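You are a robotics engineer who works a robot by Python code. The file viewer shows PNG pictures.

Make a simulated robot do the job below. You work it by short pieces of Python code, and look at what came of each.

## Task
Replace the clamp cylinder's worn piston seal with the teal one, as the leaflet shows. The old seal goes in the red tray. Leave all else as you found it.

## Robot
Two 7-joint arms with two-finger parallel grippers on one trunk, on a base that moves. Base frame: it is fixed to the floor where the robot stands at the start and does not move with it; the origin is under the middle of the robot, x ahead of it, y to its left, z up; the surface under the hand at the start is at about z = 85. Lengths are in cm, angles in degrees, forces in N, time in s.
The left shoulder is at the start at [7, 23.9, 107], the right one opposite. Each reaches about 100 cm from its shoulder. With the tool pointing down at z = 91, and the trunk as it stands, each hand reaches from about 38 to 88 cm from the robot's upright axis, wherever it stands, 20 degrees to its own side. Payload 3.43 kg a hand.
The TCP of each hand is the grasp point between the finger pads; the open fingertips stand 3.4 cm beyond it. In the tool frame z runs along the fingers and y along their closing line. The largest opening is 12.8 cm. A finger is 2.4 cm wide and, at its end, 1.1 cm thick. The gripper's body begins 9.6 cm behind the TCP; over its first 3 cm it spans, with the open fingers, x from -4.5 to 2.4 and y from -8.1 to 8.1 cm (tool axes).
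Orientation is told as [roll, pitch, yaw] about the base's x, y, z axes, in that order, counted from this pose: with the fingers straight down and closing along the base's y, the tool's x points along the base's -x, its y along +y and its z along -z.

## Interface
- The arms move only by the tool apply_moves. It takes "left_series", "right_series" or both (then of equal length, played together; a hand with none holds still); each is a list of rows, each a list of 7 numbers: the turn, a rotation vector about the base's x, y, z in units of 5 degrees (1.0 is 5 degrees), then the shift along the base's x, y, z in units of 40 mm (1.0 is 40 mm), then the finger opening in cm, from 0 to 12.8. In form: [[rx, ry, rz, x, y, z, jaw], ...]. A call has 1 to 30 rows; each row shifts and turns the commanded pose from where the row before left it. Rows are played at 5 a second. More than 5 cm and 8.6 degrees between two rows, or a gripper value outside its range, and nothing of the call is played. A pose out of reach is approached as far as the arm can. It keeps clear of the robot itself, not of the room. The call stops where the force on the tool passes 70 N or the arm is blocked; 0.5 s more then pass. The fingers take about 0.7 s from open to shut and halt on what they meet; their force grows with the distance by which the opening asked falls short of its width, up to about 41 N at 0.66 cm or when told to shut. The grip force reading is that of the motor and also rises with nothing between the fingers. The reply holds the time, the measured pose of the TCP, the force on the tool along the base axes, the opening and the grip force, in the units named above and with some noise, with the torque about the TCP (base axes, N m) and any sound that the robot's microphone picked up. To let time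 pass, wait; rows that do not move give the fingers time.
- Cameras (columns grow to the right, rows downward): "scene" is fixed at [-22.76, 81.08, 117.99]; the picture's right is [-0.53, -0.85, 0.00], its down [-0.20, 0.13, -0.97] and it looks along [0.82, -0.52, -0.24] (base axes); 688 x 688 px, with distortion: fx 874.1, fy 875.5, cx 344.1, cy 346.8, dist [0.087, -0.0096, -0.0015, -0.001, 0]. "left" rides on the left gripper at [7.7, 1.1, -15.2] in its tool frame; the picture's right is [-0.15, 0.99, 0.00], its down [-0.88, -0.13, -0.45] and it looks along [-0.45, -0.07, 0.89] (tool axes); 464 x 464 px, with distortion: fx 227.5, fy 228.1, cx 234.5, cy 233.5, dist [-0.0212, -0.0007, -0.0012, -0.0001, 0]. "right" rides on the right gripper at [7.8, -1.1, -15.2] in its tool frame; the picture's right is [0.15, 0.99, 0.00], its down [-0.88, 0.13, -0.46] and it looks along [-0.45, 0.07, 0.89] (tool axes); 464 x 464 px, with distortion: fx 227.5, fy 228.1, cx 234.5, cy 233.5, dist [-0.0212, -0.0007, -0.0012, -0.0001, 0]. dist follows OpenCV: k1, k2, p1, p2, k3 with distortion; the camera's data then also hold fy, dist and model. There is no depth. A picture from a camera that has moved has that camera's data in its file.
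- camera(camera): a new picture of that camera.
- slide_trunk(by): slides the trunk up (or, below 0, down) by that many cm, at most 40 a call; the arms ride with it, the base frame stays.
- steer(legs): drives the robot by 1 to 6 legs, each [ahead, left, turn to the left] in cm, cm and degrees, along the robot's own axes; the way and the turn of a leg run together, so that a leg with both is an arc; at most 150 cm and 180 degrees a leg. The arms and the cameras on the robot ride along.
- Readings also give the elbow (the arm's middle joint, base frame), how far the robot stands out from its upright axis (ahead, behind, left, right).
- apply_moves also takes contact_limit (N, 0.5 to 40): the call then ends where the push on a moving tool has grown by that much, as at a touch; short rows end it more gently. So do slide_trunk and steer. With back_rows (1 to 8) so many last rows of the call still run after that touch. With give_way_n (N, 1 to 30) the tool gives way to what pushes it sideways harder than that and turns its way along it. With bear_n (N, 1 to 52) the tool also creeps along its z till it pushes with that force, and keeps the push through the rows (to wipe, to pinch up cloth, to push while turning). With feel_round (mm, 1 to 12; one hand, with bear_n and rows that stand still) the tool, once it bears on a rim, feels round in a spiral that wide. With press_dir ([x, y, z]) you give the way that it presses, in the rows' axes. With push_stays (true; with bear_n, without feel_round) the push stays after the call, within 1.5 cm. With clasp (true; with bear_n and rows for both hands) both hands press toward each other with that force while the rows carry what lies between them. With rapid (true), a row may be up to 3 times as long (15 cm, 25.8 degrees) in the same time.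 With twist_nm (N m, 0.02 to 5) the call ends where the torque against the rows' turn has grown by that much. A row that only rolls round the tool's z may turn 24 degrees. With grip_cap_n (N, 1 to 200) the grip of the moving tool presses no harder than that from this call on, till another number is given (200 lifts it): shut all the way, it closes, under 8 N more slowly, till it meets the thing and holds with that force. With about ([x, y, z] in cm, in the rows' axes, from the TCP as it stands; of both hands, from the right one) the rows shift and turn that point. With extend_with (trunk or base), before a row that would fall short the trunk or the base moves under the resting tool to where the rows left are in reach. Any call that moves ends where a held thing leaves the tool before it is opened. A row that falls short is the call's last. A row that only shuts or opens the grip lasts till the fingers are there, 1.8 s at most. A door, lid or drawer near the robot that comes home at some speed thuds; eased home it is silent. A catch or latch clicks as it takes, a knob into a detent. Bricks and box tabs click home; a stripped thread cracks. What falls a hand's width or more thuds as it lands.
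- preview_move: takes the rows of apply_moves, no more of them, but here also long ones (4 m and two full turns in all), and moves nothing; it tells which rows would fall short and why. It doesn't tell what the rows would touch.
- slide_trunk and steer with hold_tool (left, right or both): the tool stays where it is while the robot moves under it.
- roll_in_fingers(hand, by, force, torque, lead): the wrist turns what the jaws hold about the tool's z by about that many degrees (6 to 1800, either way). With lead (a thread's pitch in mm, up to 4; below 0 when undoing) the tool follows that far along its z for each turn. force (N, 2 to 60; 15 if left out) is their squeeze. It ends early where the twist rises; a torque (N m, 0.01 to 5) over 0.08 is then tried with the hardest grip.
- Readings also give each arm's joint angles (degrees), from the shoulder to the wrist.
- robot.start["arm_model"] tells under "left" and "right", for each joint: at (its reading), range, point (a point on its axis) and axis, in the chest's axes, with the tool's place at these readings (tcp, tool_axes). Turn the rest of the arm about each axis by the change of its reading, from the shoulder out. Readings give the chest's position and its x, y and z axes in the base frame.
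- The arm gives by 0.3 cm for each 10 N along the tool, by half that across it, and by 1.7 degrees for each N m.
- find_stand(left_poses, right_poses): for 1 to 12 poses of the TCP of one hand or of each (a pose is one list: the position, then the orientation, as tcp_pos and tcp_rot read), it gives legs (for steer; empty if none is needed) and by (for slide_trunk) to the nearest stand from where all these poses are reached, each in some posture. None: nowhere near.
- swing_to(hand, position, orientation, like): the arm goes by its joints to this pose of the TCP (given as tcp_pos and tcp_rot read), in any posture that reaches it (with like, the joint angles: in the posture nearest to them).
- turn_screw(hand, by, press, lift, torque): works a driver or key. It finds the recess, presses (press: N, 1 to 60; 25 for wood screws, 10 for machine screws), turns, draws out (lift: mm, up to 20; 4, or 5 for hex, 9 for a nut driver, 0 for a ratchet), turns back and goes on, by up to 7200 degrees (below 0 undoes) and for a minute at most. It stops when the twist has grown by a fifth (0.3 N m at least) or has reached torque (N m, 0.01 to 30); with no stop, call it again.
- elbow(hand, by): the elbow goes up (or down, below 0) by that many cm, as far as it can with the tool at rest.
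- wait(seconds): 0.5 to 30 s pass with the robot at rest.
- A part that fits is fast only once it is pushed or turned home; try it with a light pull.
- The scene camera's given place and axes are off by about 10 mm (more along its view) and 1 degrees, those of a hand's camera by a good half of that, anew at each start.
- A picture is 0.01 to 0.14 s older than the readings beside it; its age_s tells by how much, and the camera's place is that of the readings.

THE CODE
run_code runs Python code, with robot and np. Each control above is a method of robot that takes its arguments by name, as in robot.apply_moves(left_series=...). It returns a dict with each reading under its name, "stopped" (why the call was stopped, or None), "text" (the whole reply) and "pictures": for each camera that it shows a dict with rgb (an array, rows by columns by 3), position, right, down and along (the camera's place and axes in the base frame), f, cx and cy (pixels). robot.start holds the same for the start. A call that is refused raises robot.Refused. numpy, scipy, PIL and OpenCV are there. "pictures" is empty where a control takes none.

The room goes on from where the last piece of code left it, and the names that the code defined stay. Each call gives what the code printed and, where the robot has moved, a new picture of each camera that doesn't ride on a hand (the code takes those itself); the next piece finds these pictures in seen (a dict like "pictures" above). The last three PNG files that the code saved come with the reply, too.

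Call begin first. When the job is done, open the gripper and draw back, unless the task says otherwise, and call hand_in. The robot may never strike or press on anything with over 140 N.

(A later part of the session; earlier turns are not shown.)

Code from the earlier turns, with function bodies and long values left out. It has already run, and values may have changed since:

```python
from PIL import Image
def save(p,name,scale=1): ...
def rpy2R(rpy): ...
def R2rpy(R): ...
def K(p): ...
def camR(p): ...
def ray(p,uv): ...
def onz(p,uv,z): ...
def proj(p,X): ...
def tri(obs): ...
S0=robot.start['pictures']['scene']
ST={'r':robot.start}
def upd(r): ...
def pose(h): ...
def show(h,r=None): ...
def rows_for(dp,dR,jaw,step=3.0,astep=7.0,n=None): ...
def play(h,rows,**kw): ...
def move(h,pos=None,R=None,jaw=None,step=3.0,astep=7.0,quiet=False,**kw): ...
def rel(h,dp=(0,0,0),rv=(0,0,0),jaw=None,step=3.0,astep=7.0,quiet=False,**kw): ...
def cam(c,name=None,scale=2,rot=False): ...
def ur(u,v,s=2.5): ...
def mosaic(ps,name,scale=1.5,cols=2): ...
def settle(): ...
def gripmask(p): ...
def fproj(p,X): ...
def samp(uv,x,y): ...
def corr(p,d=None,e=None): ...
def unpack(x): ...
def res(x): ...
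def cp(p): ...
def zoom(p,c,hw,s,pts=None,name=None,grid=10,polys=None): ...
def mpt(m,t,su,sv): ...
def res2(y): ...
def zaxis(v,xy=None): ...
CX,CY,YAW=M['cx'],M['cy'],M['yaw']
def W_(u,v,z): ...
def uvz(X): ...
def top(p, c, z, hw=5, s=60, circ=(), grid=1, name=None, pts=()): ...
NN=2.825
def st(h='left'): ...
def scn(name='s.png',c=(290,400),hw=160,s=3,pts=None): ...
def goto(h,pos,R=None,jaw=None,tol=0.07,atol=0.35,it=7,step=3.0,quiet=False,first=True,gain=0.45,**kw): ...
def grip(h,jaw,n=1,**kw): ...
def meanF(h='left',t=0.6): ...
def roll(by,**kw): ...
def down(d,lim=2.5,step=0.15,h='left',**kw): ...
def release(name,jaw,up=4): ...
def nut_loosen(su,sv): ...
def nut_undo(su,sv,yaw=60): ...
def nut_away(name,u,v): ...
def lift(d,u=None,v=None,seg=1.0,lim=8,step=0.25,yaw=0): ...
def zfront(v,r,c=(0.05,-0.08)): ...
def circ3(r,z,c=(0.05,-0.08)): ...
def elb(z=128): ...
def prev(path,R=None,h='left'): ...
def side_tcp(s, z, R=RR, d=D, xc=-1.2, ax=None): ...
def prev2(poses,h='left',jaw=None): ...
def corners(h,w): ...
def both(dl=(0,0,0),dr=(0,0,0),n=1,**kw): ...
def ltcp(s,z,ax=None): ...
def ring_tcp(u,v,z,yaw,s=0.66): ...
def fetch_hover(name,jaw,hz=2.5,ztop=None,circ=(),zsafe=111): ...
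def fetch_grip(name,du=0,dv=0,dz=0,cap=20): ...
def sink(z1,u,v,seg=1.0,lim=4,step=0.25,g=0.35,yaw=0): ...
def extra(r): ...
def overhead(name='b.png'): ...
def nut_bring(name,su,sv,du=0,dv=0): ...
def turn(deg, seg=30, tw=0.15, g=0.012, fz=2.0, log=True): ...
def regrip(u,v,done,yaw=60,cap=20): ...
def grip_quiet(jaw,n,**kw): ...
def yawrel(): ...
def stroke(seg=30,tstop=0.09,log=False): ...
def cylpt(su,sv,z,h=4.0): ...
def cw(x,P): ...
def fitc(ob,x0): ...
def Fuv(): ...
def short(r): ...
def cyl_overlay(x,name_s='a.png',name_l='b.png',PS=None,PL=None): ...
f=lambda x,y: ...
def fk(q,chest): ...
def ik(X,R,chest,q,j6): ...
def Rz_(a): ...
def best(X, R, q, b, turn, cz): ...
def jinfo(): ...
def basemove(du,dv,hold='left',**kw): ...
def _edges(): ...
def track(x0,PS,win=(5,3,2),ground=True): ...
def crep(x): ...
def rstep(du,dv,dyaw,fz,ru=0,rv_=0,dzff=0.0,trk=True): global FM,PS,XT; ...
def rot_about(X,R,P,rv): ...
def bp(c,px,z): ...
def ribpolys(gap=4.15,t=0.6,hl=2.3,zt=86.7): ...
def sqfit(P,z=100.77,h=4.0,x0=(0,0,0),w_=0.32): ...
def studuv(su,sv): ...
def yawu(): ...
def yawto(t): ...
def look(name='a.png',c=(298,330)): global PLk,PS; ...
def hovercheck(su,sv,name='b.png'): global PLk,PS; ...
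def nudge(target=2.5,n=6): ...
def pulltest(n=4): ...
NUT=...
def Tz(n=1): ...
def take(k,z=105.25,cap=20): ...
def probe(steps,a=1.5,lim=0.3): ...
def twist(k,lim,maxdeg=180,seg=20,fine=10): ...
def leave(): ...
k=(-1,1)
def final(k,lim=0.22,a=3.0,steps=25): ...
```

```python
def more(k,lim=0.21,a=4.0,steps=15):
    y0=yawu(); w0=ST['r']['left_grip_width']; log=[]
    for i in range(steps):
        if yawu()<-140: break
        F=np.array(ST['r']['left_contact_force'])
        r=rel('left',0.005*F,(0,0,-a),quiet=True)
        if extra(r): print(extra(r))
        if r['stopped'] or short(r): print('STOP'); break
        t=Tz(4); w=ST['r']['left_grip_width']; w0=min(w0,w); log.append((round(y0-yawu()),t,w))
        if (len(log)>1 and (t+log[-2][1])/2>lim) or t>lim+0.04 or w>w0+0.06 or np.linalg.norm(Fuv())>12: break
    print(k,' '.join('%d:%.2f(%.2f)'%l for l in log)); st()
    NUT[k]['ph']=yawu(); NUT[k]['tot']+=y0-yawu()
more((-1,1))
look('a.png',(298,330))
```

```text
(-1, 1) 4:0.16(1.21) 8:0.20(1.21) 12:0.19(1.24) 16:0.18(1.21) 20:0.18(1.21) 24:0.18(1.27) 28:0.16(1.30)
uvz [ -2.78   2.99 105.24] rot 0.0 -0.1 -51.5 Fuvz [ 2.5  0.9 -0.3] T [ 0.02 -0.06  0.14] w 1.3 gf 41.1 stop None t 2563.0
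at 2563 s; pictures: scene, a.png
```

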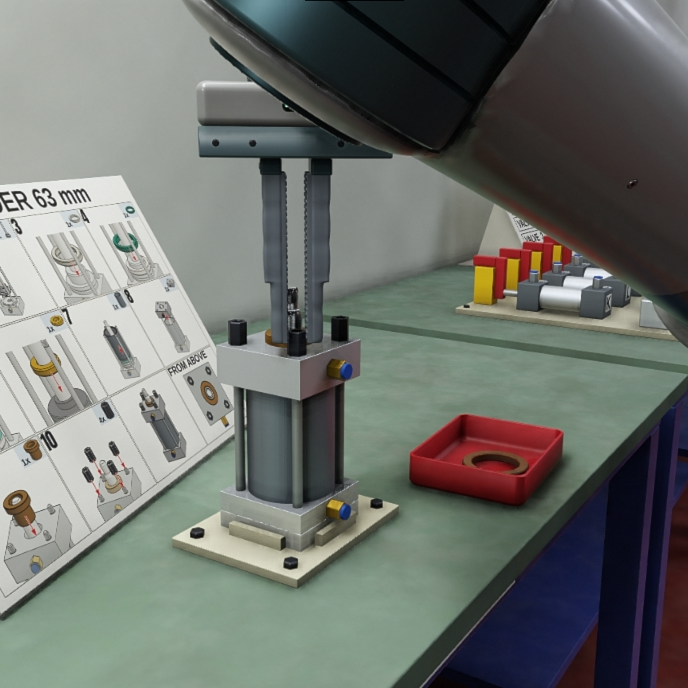

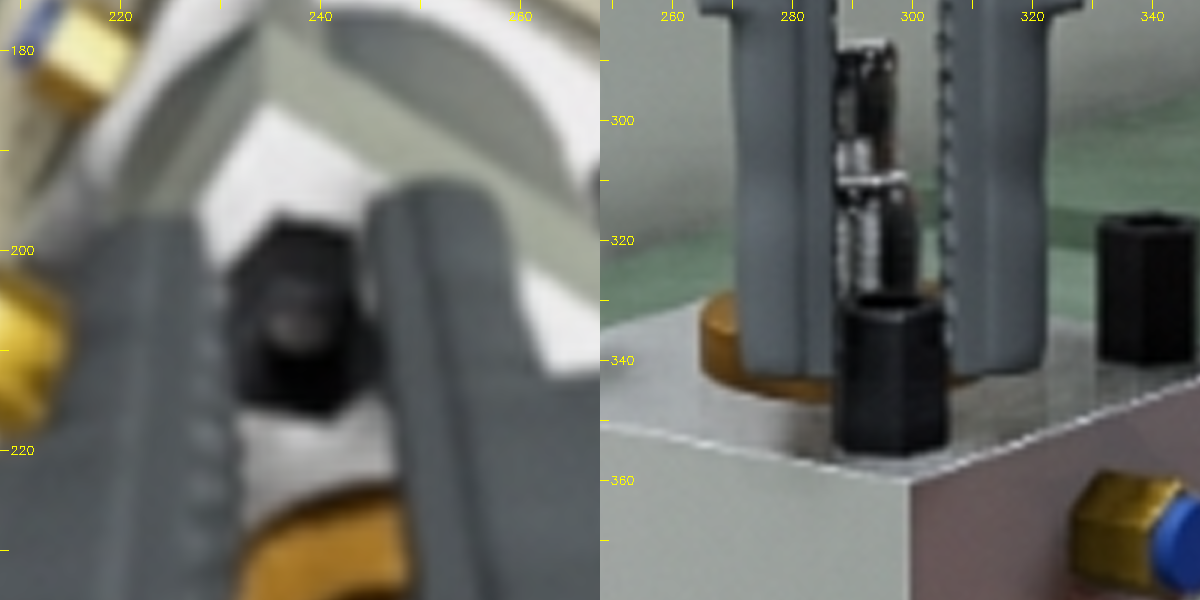

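```python
NUT[(-1,1)]['ph']=-37
leave()
k=(1,-1); take(k,z=105.2,cap=200); settle(); jinfo()
more(k,lim=0.21,a=5.0,steps=30)
look('a.png',(282,315))
```

```text
uvz [ -2.81   2.95 105.27] rot 0.0 0.0 -52.0 Fuvz [ 0.4 -0.4  0.5] T [-0.03  0.01 -0.02] w 2.21 gf 0.1 stop None t 2563.8
uvz [  2.81  -2.81 105.21] rot -0.1 0.2 30.9 Fuvz [ 0.  -0.7 -0.4] T [0.01 0.02 0.01] w 2.21 gf 0.1 stop None t 2577.3
uvz [  2.79  -2.78 105.21] rot 0.0 0.2 31.0 Fuvz [0.1 1.6 3.2] T [ 0.01  0.06 -0.01] w 1.22 gf 41.4 stop None t 2578.3
q [9.1, 128.7, 0.3, 120.9, 128.6, -79.7, 79.7] elb [6.63, 58.08, 133.05] base [0.87, 0.72, 0.2] chest [0.87, 0.47, 105.89]
(1, -1) 5:0.12(1.22) 10:0.14(1.22) 15:0.13(1.22) 20:0.15(1.22) 25:0.17(1.22) 30:0.14(1.23) 35:0.19(1.23) 40:0.15(1.23) 45:0.21(1.23) 50:0.17(1.25) 55:0.20(1.23) 60:0.20(1.23) 65:0.20(1.27) 70:0.18(1.29)
uvz [  2.91  -2.9  105.28] rot -0.3 0.0 -39.0 Fuvz [-1.8 -1.9 -0.6] T [-0.05  0.03  0.12] w 1.29 gf 40.8 stop None t 2609.8
at 2610 s; pictures: scene, a.png
```

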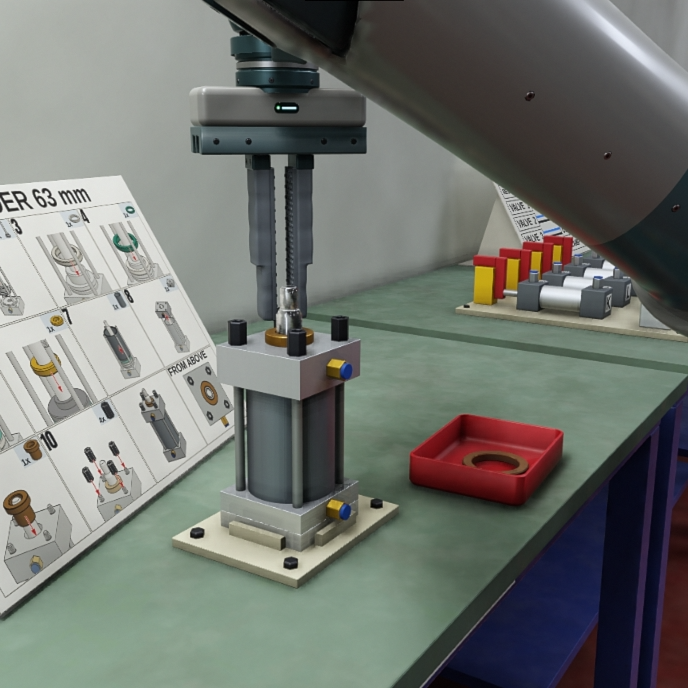

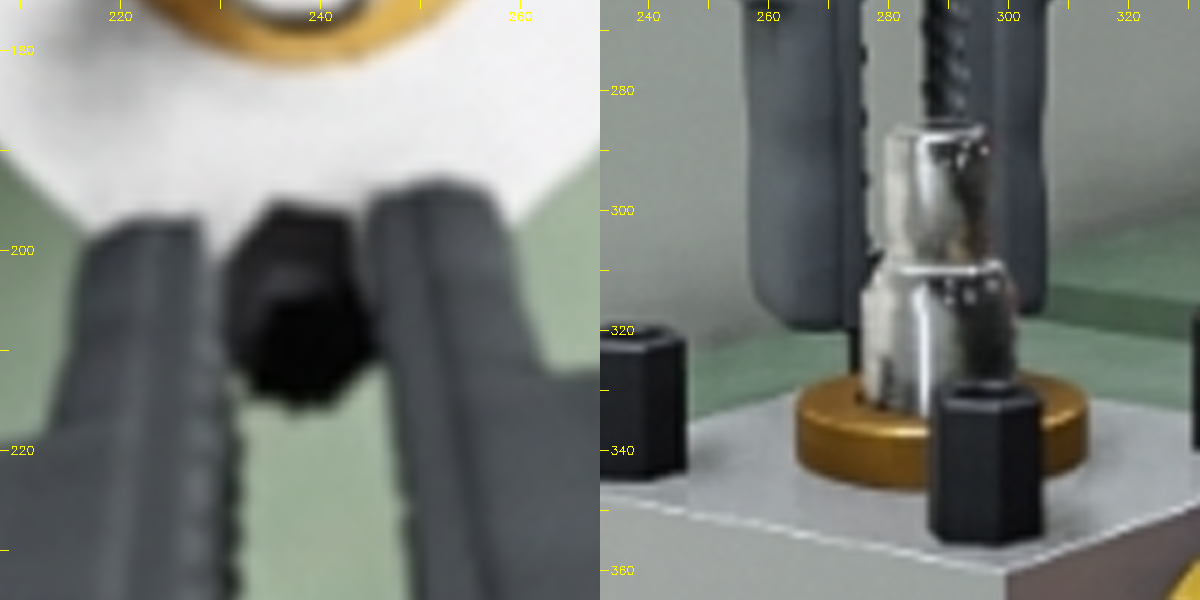

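```python
NUT[(1,-1)]['ph']=-25
leave()
k=(1,1); take(k,z=105.2,cap=200); settle(); jinfo()
more(k,lim=0.21,a=5.0,steps=30)
look('a.png',(245,325))
```

```text
uvz [  2.88  -2.83 105.2 ] rot -0.1 0.0 -39.2 Fuvz [-0.   0.1 -0.1] T [ 0.03 -0.    0.  ] w 2.22 gf 0.0 stop None t 2610.6
uvz [  2.82   2.91 105.22] rot -0.1 0.1 21.0 Fuvz [-0.5 -0.8  0.1] T [0.01 0.02 0.02] w 2.22 gf 0.1 stop None t 2624.8
uvz [  2.97   2.76 105.3 ] rot 0.0 0.1 21.3 Fuvz [ 1.8 -2.1  0.4] T [-0.03 -0.05  0.15] w 1.22 gf 40.9 stop None t 2625.7
q [18.9, 123.6, -7.5, 118.5, 124.5, -86.4, 65.3] elb [3.09, 60.56, 129.17] base [0.87, 0.72, 0.2] chest [0.92, 0.46, 105.85]
(1, 1) 5:0.18(1.21) 10:0.19(1.21) 15:0.18(1.22) 20:0.17(1.25) 26:0.17(1.28)
uvz [  2.95   2.75 105.31] rot -0.2 0.2 -4.2 Fuvz [-1.  -2.   0.8] T [-0.06  0.06  0.11] w 1.28 gf 41.1 stop None t 2637.4
at 2637 s; pictures: scene, a.png
```

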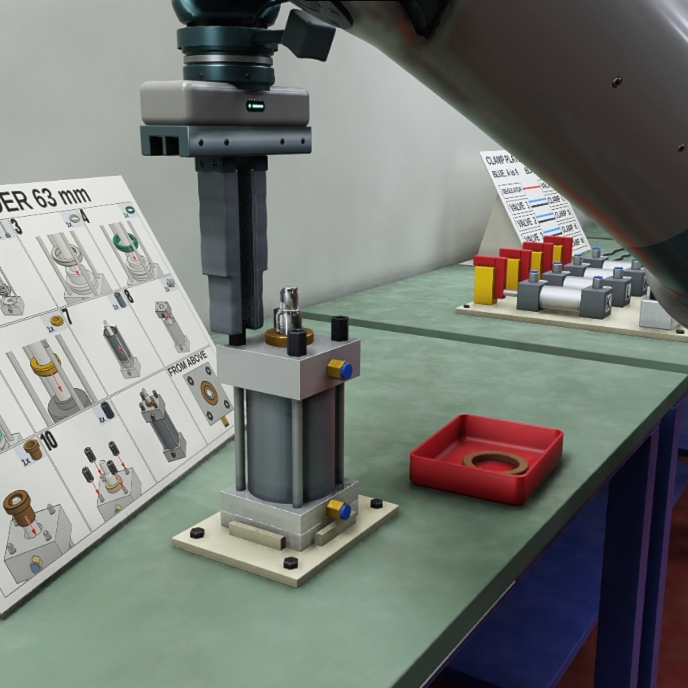

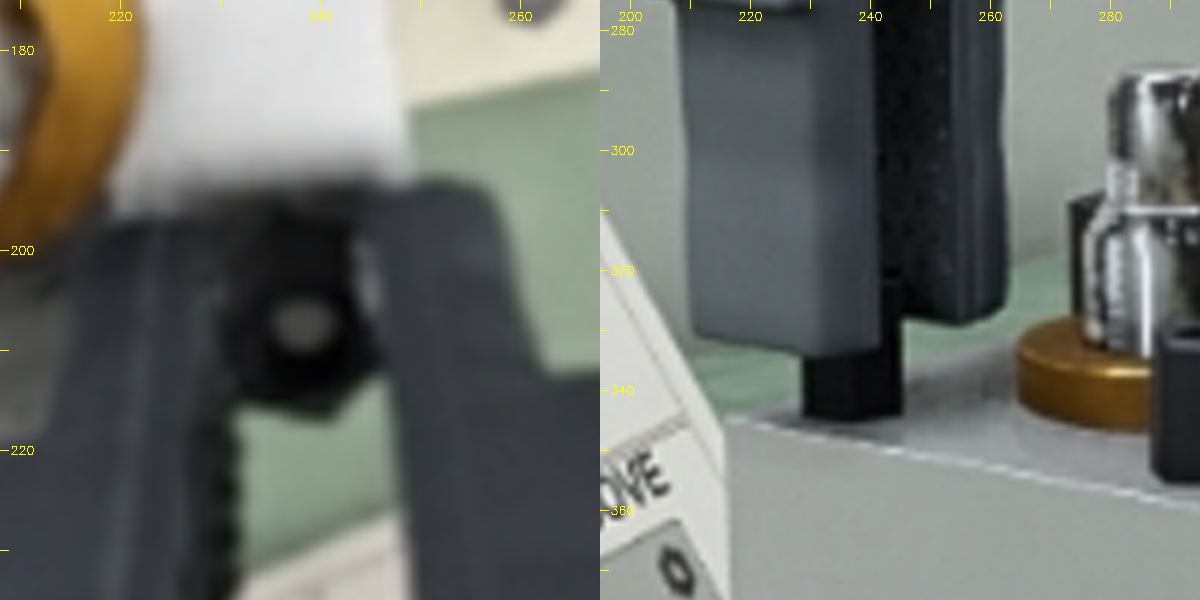

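```python
NUT[(1,1)]['ph']=10
leave()
k=(-1,-1); take(k,z=105.2,cap=200); settle(); jinfo()
more(k,lim=0.21,a=5.0,steps=30)
look('a.png',(335,325))
```

```text
uvz [  2.82   2.88 105.37] rot 0.0 -0.2 -4.1 Fuvz [ 0.   0.3 -0.6] T [-0.01 -0.03  0.03] w 2.19 gf 0.1 stop None t 2638.2
uvz [ -2.91  -2.68 105.16] rot -0.1 -0.2 58.8 Fuvz [0.  0.1 0.8] T [ 0.01 -0.    0.  ] w 2.19 gf 0.2 stop None t 2654.0
uvz [ -2.92  -2.71 105.16] rot 0.0 -0.2 58.6 Fuvz [-1.3  0.9  0.4] T [ 0.03  0.1  -0.06] w 1.21 gf 41.1 stop None t 2654.9
q [18.3, 128.7, -2.6, 129.4, 130.0, -80.8, 111.8] elb [2.06, 58.13, 132.32] base [0.86, 0.72, 0.2] chest [0.95, 0.53, 105.78]
(-1, -1) 5:0.08(1.22) 10:0.10(1.22) 15:0.08(1.23) 20:0.08(1.23) 25:0.08(1.23) 30:0.09(1.23) 35:0.10(1.23) 40:0.10(1.23) 45:0.10(1.23) 50:0.11(1.23) 55:0.09(1.23) 60:0.13(1.20) 65:0.13(1.21) 70:0.14(1.21) 75:0.19(1.21) 80:0.15(1.21) 85:0.29(1.22)
uvz [ -2.84  -2.71 105.25] rot -0.1 -0.1 -26.0 Fuvz [-0.9 -1.5 -0.1] T [-0.04 -0.07  0.24] w 1.22 gf 41.5 stop None t 2693.5
at 2693 s; pictures: scene, a.png
```

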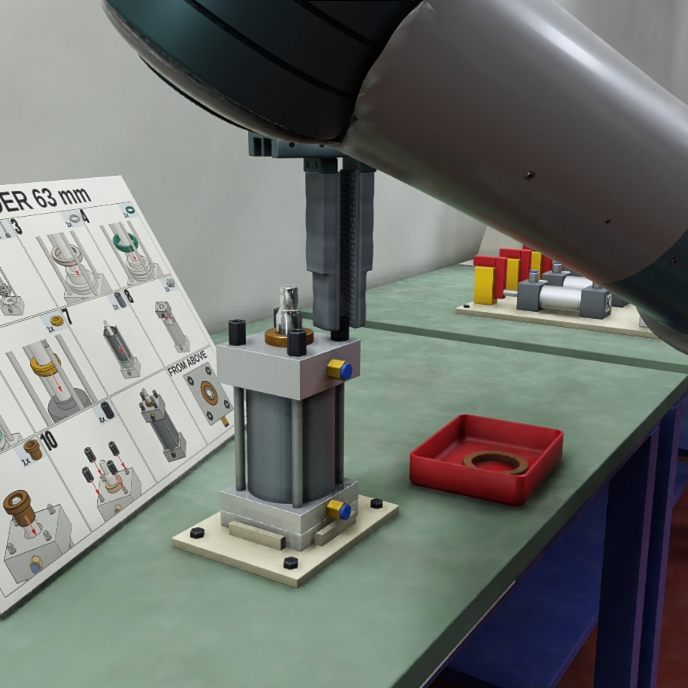

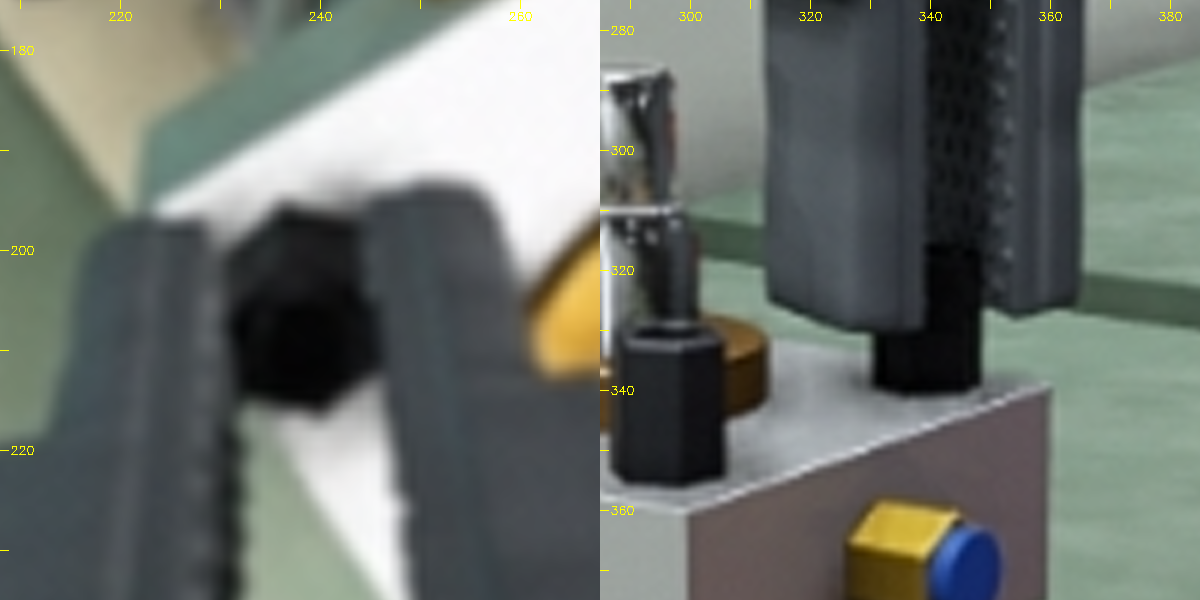

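```python
NUT[(-1,-1)]['ph']=-23
leave(); yawto(0)
goto('left',W_(7.7,-1.1,111),0,jaw=12.8,it=0,quiet=True); settle(); st()
P=cam('left'); x_=sqfit(P); print(x_)
def hexpts(c,ph,r=0.75): return [(c[0]+r*np.cos(np.radians(ph+60*i)),c[1]+r*np.sin(np.radians(ph+60*i))) for i in range(6)]
ims=[]
for k in [(1,1),(1,-1),(-1,1),(-1,-1)]:
    c=x_[:2]+Rz_(x_[2])[:2,:2]@(np.array(k)*NN); print(k,c.round(2),NUT[k])
    im=top(P,c,102.63,1.3,200,pts=hexpts(c,NUT[k]['ph'],0.95)); ims.append((255*(im/255.)**0.6).astype(np.uint8))
mosaic(ims,'a.png',2,2) if False else Image.fromarray(np.vstack([np.hstack(ims[:2]),np.hstack(ims[2:])])).save('a.png')
PS=cam('scene')
mosaic([zoom(S0,(290,345),80,6,grid=10),zoom(PS,(290,345),80,6,grid=10)],'b.png',1)
zoom(PS,(125,470),125,4,name='c.png')
```

```text
uvz [ -2.91  -2.65 105.13] rot -0.2 -0.2 -26.4 Fuvz [ 0.3 -0.6  0. ] T [-0.01  0.    0.  ] w 2.23 gf 0.1 stop None t 2694.8
uvz [  7.63  -0.92 110.93] rot 0.0 0.1 0.1 Fuvz [-1.   0.5  0.5] T [-0.04  0.01  0.  ] w 12.78 gf 0.1 stop None t 2700.9
[-0.08  0.13 -1.78 -0.01]
(1, 1) [2.83 2.87] {'p': [2.82, 2.95], 'ph': 10, 'tot': np.float64(1564.6999999999998)}
(1, -1) [ 2.66 -2.78] {'p': [np.float64(2.7736325046254957), np.float64(-2.8294004881087442)], 'ph': -25, 'tot': np.float64(1539.3999999999999)}
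(-1, 1) [-2.82  3.04] {'p': [np.float64(-2.866282370406534), np.float64(2.9132446948889674)], 'ph': -37, 'tot': np.float64(642.8)}
(-1, -1) [-2.99 -2.61] {'p': [np.float64(-2.7933666843928107), np.float64(-2.7232934531084028)], 'ph': -23, 'tot': np.float64(1525.6)}
at 2701 s; pictures: scene, a.png, b.png, c.png
```

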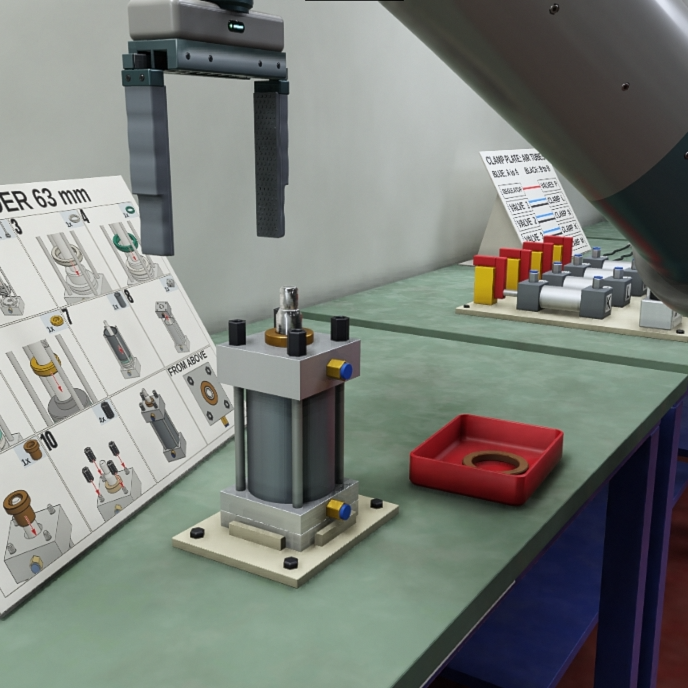

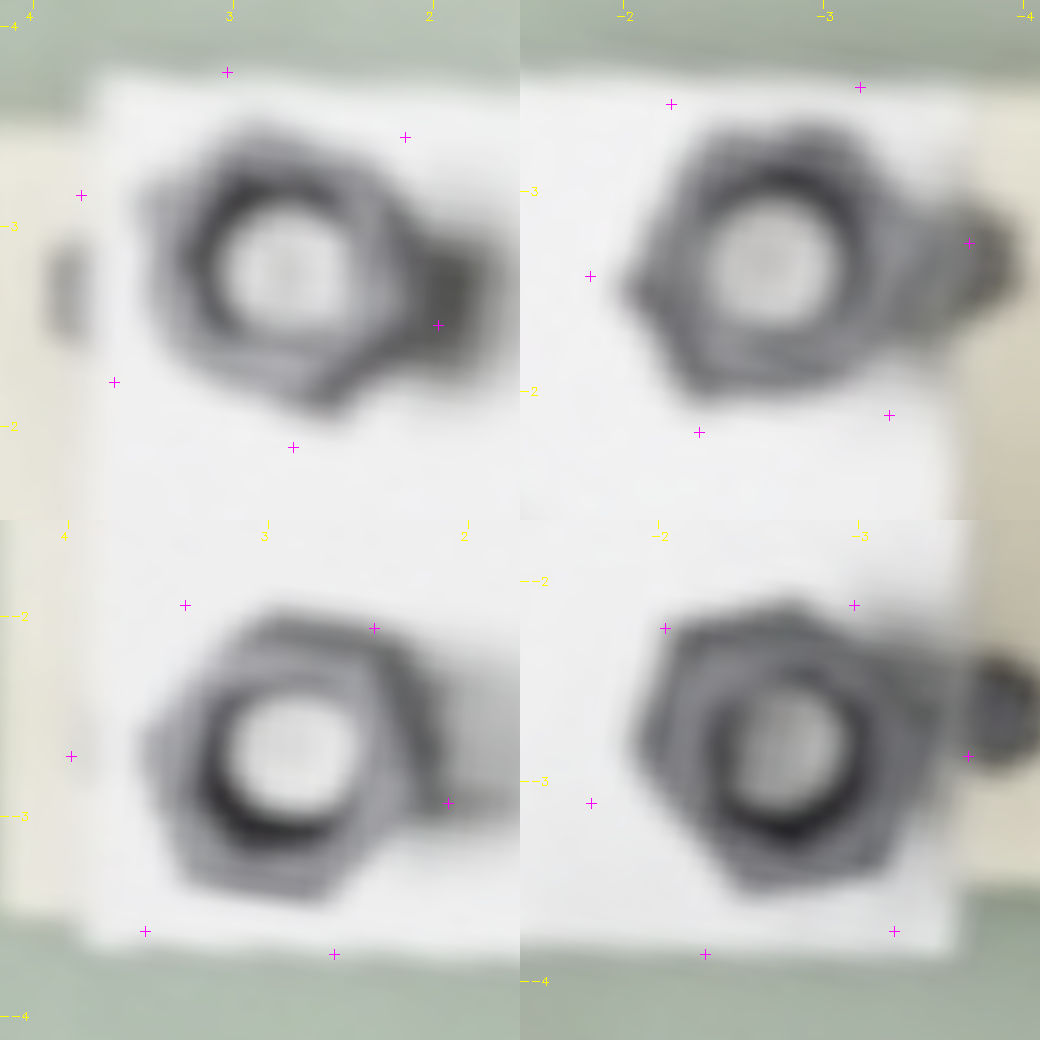

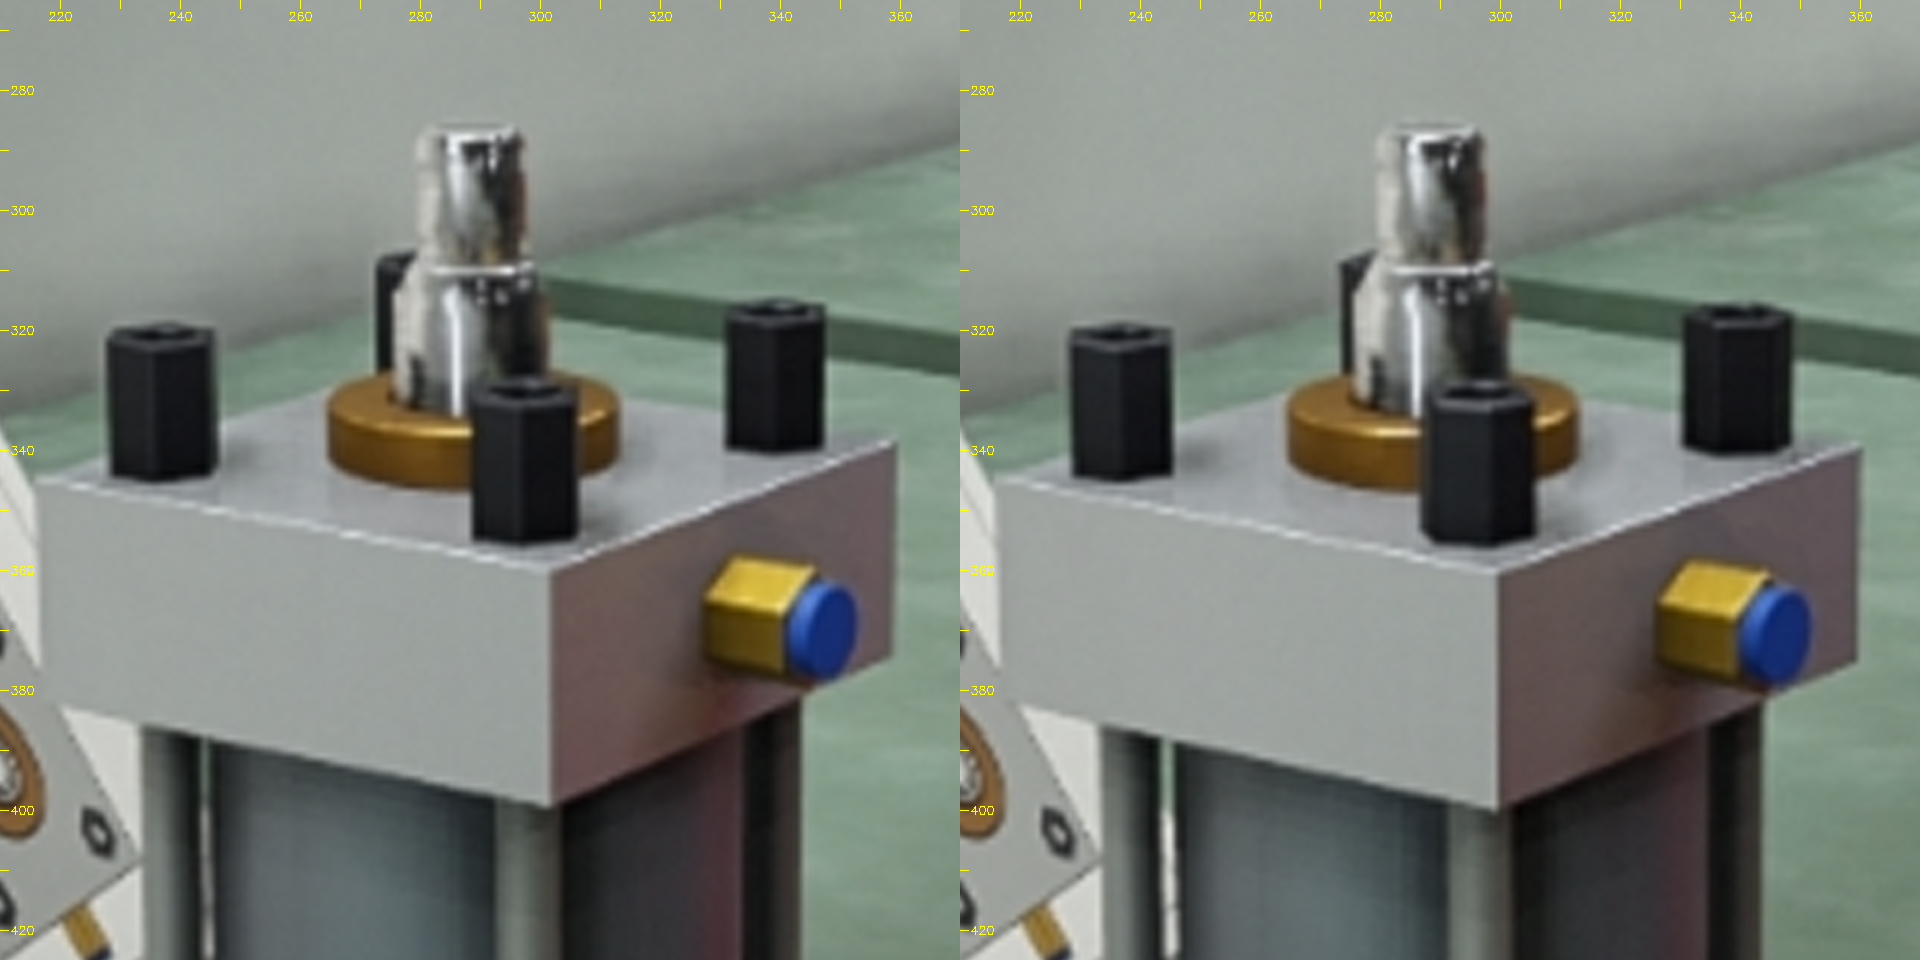

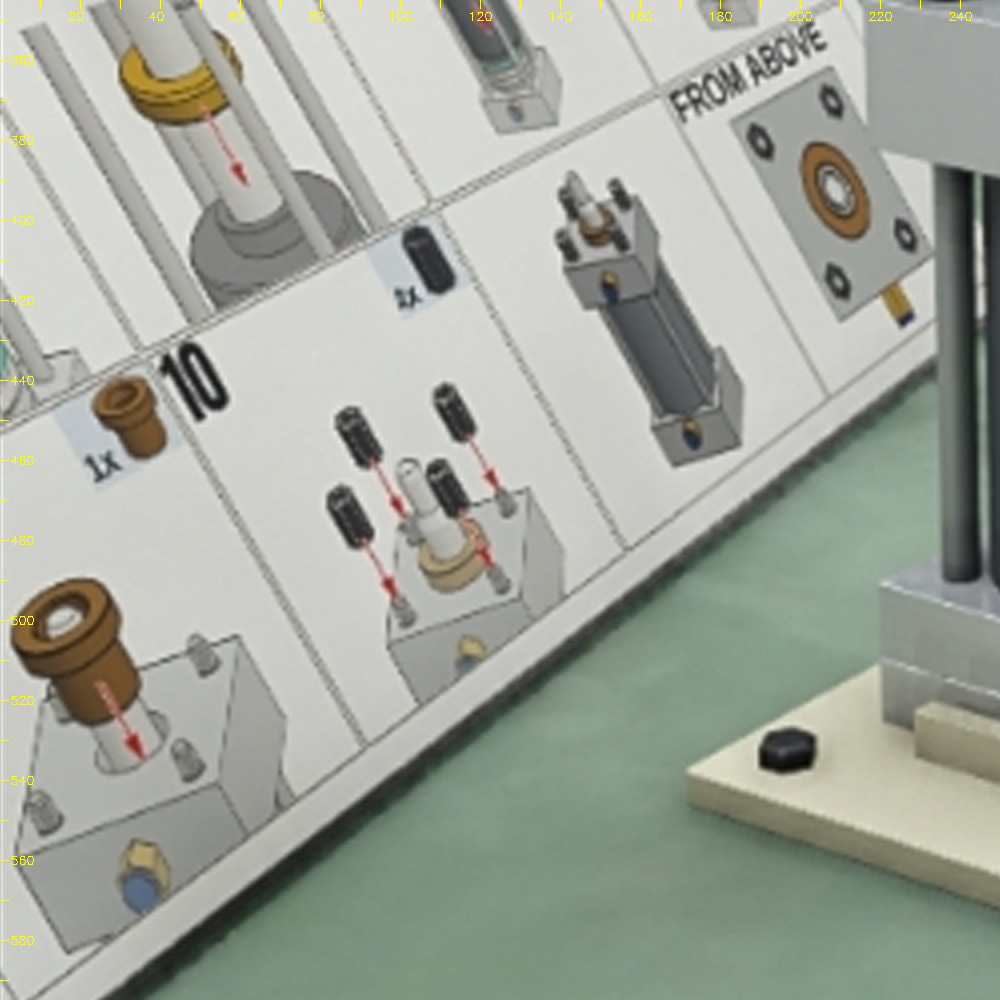

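```python
NUT[(1,1)].update(p=[2.87,2.85],ph=12-3); NUT[(1,-1)].update(p=[2.76,-2.83],ph=-26-3); NUT[(-1,1)].update(p=[-2.8,2.98],ph=-40-2)
grip('left',2.2,4)
def recheck(k):
    take(k,z=105.15,cap=200); settle(); print('T0',round(Tz(3),2),ST['r']['left_grip_width'])
    more(k,lim=0.22,a=1.5,steps=16)
    p=cam('left'); leave(); return zoom(p,(238,205),30,8)
im1=recheck((1,1)); Image.fromarray(im1).save('a.png')
```

```text
uvz [  7.72  -0.9  111.04] rot 0.0 0.3 0.1 Fuvz [ 0.8 -0.2 -0.6] T [0.01 0.   0.  ] w 2.16 gf 0.1 stop None t 2702.5
uvz [  2.76   2.91 105.23] rot -0.1 -0.4 9.0 Fuvz [ 0.3 -0.  -0.1] T [-0.   -0.03 -0.01] w 2.16 gf 0.1 stop None t 2713.2
uvz [  2.91   2.96 105.18] rot 0.0 -0.3 9.3 Fuvz [ 1.1 -3.  -0.6] T [ 0.01 -0.04 -0.06] w 1.2 gf 40.8 stop None t 2714.2
T0 -0.02 1.2
(1, 1) 2:0.19(1.19) 3:0.17(1.20) 4:0.18(1.20) 6:0.18(1.21) 7:0.18(1.21) 9:0.18(1.22) 10:0.21(1.22) 12:0.20(1.21) 13:0.18(1.21) 15:0.20(1.21) 16:0.21(1.21) 18:0.21(1.21) 19:0.21(1.21) 21:0.23(1.22) 22:0.23(1.22)
uvz [  2.94   2.84 105.12] rot 0.1 0.3 -13.0 Fuvz [-3.  -0.1 -0.4] T [-0.01  0.03  0.19] w 1.22 gf 41.0 stop None t 2747.2
uvz [  2.99   2.88 105.12] rot -0.3 0.0 -13.4 Fuvz [-0.2  0.4 -0.5] T [0.   0.05 0.  ] w 2.22 gf 0.0 stop None t 2748.2
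at 2751 s; pictures: scene, a.png
```

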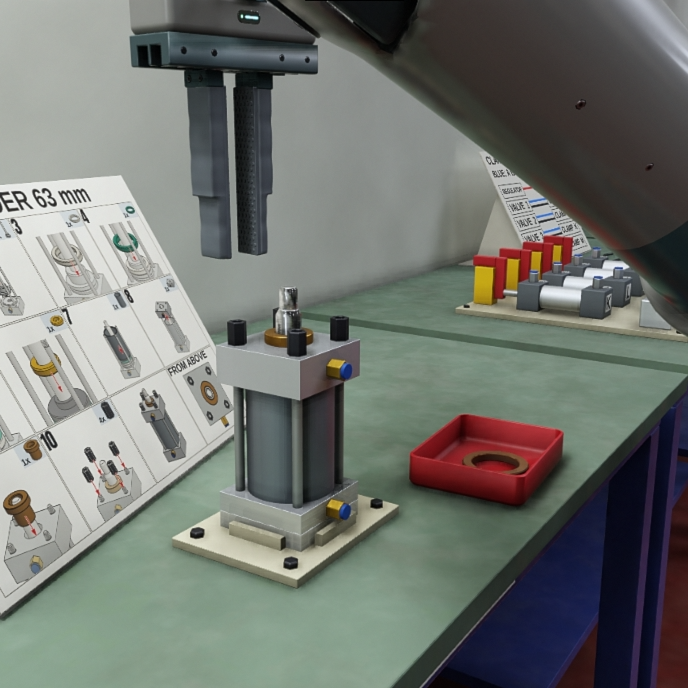

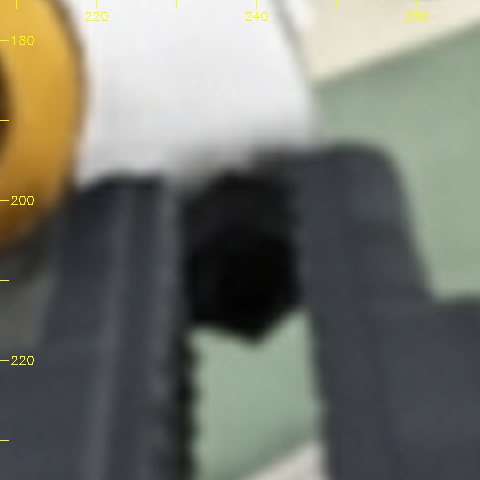

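```python
NUT[(-1,-1)].update(p=[-2.9,-2.68],ph=-19-3)
im2=recheck((-1,-1))
im3=recheck((-1,1))
im4=recheck((1,-1))
Image.fromarray(np.hstack([im2,im3,im4])).save('a.png')
```

```text
uvz [ -2.85  -2.66 105.12] rot -0.1 -0.1 38.0 Fuvz [-0.1 -0.5  1.3] T [-0.03 -0.02 -0.01] w 2.22 gf 0.1 stop None t 2760.6
uvz [ -2.85  -2.68 105.12] rot 0.2 -0.1 38.2 Fuvz [-1.6  1.  -1. ] T [0.01 0.05 0.18] w 1.24 gf 41.2 stop None t 2761.5
T0 0.22 1.23
(-1, -1) 1:0.34(1.25)
uvz [ -2.86  -2.69 105.12] rot 0.1 -0.1 37.0 Fuvz [ 1.  -0.   1.7] T [-0.02 -0.08  0.26] w 1.25 gf 40.9 stop None t 2765.2
uvz [ -2.86  -2.8  105.1 ] rot 0.2 -0.1 36.5 Fuvz [ 0.  -0.4 -0.3] T [-0.01 -0.03  0.  ] w 2.24 gf 0.0 stop None t 2766.0
uvz [ -2.92   2.99 105.15] rot 0.2 0.0 17.8 Fuvz [ 0.4 -0.7  0.3] T [-0.   -0.01  0.  ] w 2.24 gf 0.0 stop None t 2779.1
uvz [ -2.88   2.95 105.13] rot -0.3 0.2 18.2 Fuvz [-2.4 -3.2  0.2] T [-0.    0.02  0.1 ] w 1.21 gf 41.1 stop None t 2780.1
T0 0.09 1.21
(-1, 1) 1:0.18(1.21) 3:0.17(1.21) 4:0.16(1.21) 6:0.17(1.21) 8:0.18(1.21) 9:0.17(1.21) 10:0.18(1.24) 12:0.16(1.20) 13:0.21(1.23) 15:0.19(1.23) 16:0.23(1.23) 18:0.21(1.23)
uvz [ -2.77   3.01 105.17] rot -0.1 0.0 0.1 Fuvz [ 0.2 -0.4 -0.1] T [-0.01  0.02  0.14] w 1.23 gf 41.2 stop None t 2806.9
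uvz [ -2.78   3.04 105.19] rot -0.1 0.0 0.1 Fuvz [ 0.7 -0.6  0.1] T [ 0.02 -0.01  0.  ] w 2.19 gf 0.1 stop None t 2807.7
uvz [  2.75  -2.92 105.1 ] rot -0.4 0.0 31.3 Fuvz [-0.   0.7 -0.2] T [ 0.01 -0.06  0.01] w 2.19 gf 0.0 stop None t 2821.6
uvz [  2.73  -2.9  105.1 ] rot -0.2 0.0 31.4 Fuvz [ 1.  -0.1  1. ] T [ 0.08 -0.    0.1 ] w 1.21 gf 40.7 stop None t 2822.5
T0 0.15 1.21
(1, -1) 2:0.18(1.21) 3:0.18(1.21) 4:0.19(1.21) 6:0.17(1.21) 8:0.18(1.25) 9:0.17(1.25) 11:0.18(1.18) 12:0.17(1.21) 14:0.17(1.23) 15:0.18(1.23) 16:0.19(1.24) 18:0.18(1.24) 20:0.22(1.24) 21:0.17(1.24) 22:0.18(1.24) 24:0.19(1.24)
uvz [  2.71  -2.91 105.1 ] rot -0.2 -0.1 7.4 Fuvz [-0.2 -0.8  3.9] T [ 0.02 -0.06  0.12] w 1.24 gf 41.9 stop None t 2857.5
uvz [  2.65  -2.8  105.  ] rot -0.1 -0.1 7.4 Fuvz [-0.1  0.2  0.8] T [ 0.01  0.03 -0.01] w 2.23 gf 0.1 stop None t 2858.3
at 2861 s; pictures: scene, a.png
```

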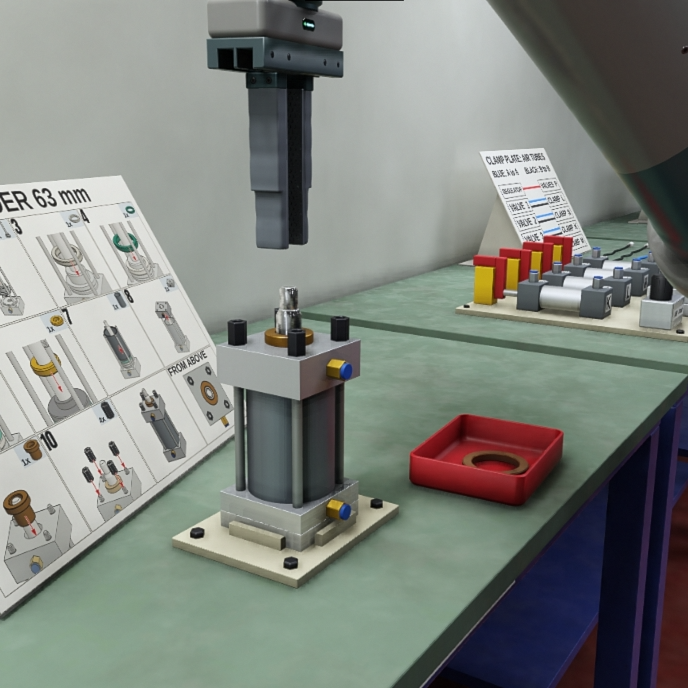

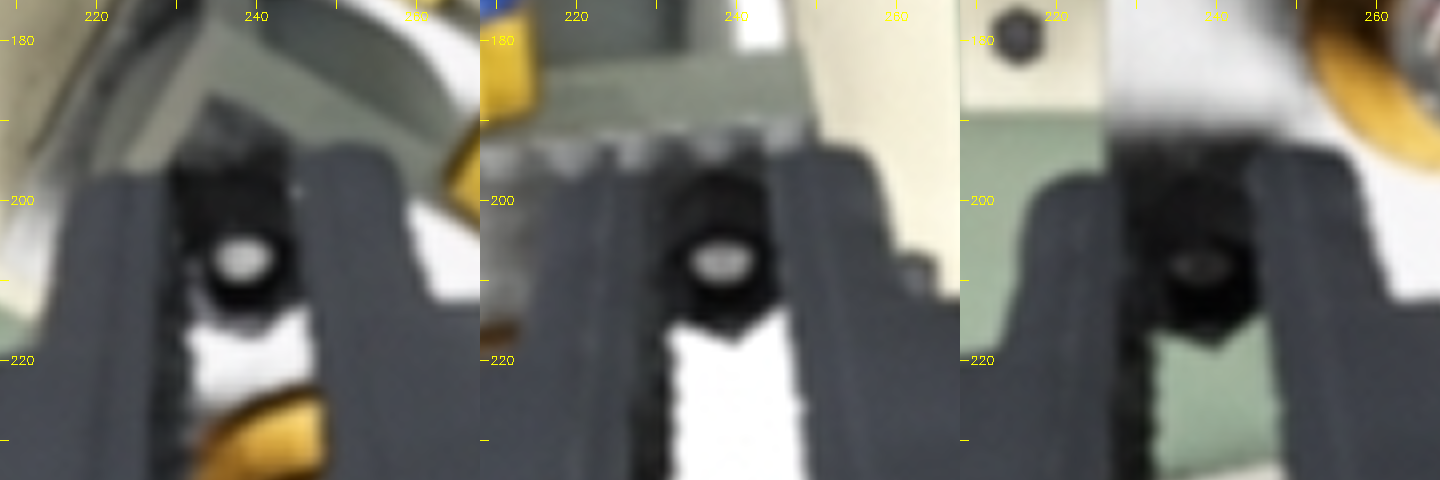

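```python
HEARD=[]
def upd(r):
    if 'left_tcp_pos' in r:
        ST['r']=r
        try:
            e=[l for l in extra(r) if l.strip() and not l.startswith('stopped in row')]
            if e: HEARD.append((r['time_s'],e))
        except Exception: pass
    return r
def recheck(k,lim=0.26,a=3.0,steps=25):
    NUT[k]['ph']-=1
    take(k,z=105.12,cap=200); settle(); print('T0',round(Tz(3),2),ST['r']['left_grip_width'])
    more(k,lim=lim,a=a,steps=steps)
    p=cam('left'); leave(); print('heard',HEARD); return zoom(p,(238,205),30,8)
NUT[(1,-1)]['p']=[2.74,-2.85]
im4=recheck((1,-1)); Image.fromarray(im4).save('a.png')
```

```text
uvz [  2.76  -2.85 105.06] rot 0.1 -0.2 6.1 Fuvz [0.4 1.3 0.5] T [0.01 0.02 0.02] w 2.23 gf 0.1 stop None t 2866.3
uvz [  2.76  -2.86 105.06] rot -0.1 -0.1 6.4 Fuvz [ 0.5 -0.2  0.2] T [-0.05 -0.03  0.13] w 1.25 gf 41.6 stop None t 2867.2
T0 0.15 1.24
(1, -1) 3:0.20(1.25) 6:0.19(1.25) 9:0.20(1.28) 12:0.18(1.28) 15:0.17(1.30) 18:0.18(1.31)
uvz [  2.57  -2.89 105.28] rot 0.1 -0.1 -11.7 Fuvz [ 0.5 -0.  -0.1] T [-0.02 -0.01  0.11] w 1.31 gf 41.1 stop None t 2881.6
uvz [  2.66  -2.69 105.1 ] rot -0.1 -0.1 -12.0 Fuvz [-0.5 -0.1 -0.5] T [0.01 0.   0.  ] w 2.21 gf 0.0 stop None t 2882.1
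heard []
at 2885 s; pictures: scene, a.png
```

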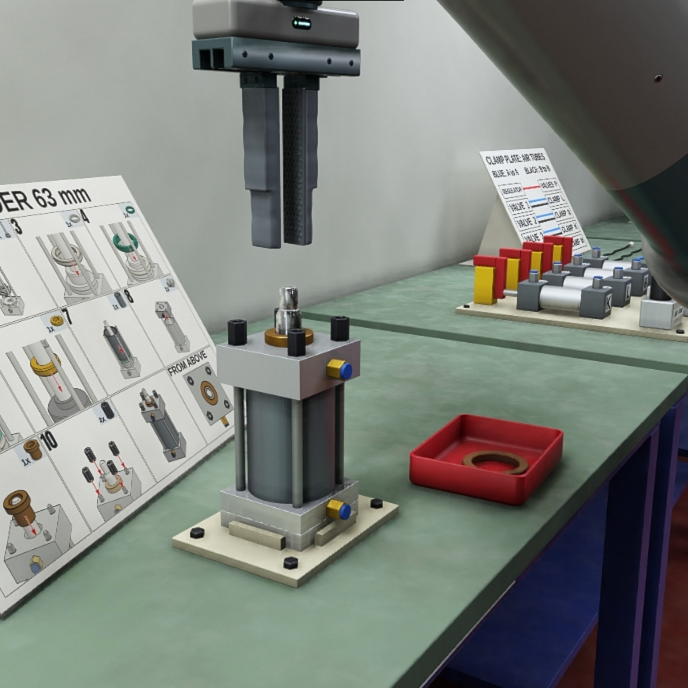

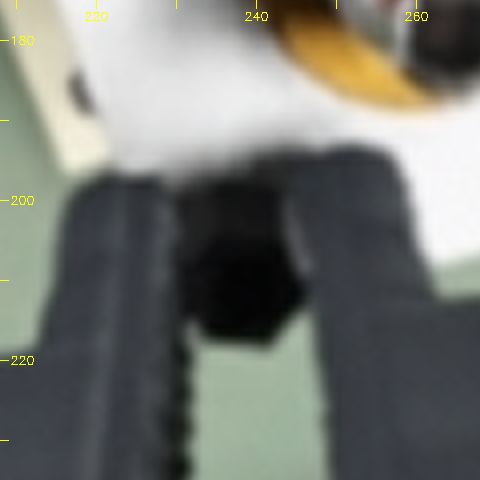

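```python
yawto(0)
ok=prev2([(W_(0,-6,122),[0,0,YAW])],jaw=12.8)
r=move('left',W_(0,-6,122),[0,0,YAW],jaw=12.8,quiet=True); settle(); st(); jinfo()
P=cam('left','a.png',2,rot=True); PS=cam('scene')
Image.fromarray(np.hstack([S0['rgb'],PS['rgb']])).save('b.png')
mosaic([zoom(S0,(290,430),150,3),zoom(PS,(290,430),150,3)],'c.png',1)
print(HEARD)
```

```text
every row is in reach
uvz [ -0.23  -5.88 122.13] rot 0.0 0.2 -0.0 Fuvz [0.3 0.3 0. ] T [-0.02  0.02  0.  ] w 12.78 gf 0.1 stop None t 2887.8
q [8.9, 136.1, 17.9, 104.6, 142.3, -99.6, 47.8] elb [5.57, 53.36, 137.43] base [0.87, 0.72, 0.2] chest [0.97, 0.53, 105.87]
[]
at 2888 s; pictures: scene, a.png, b.png, c.png
```

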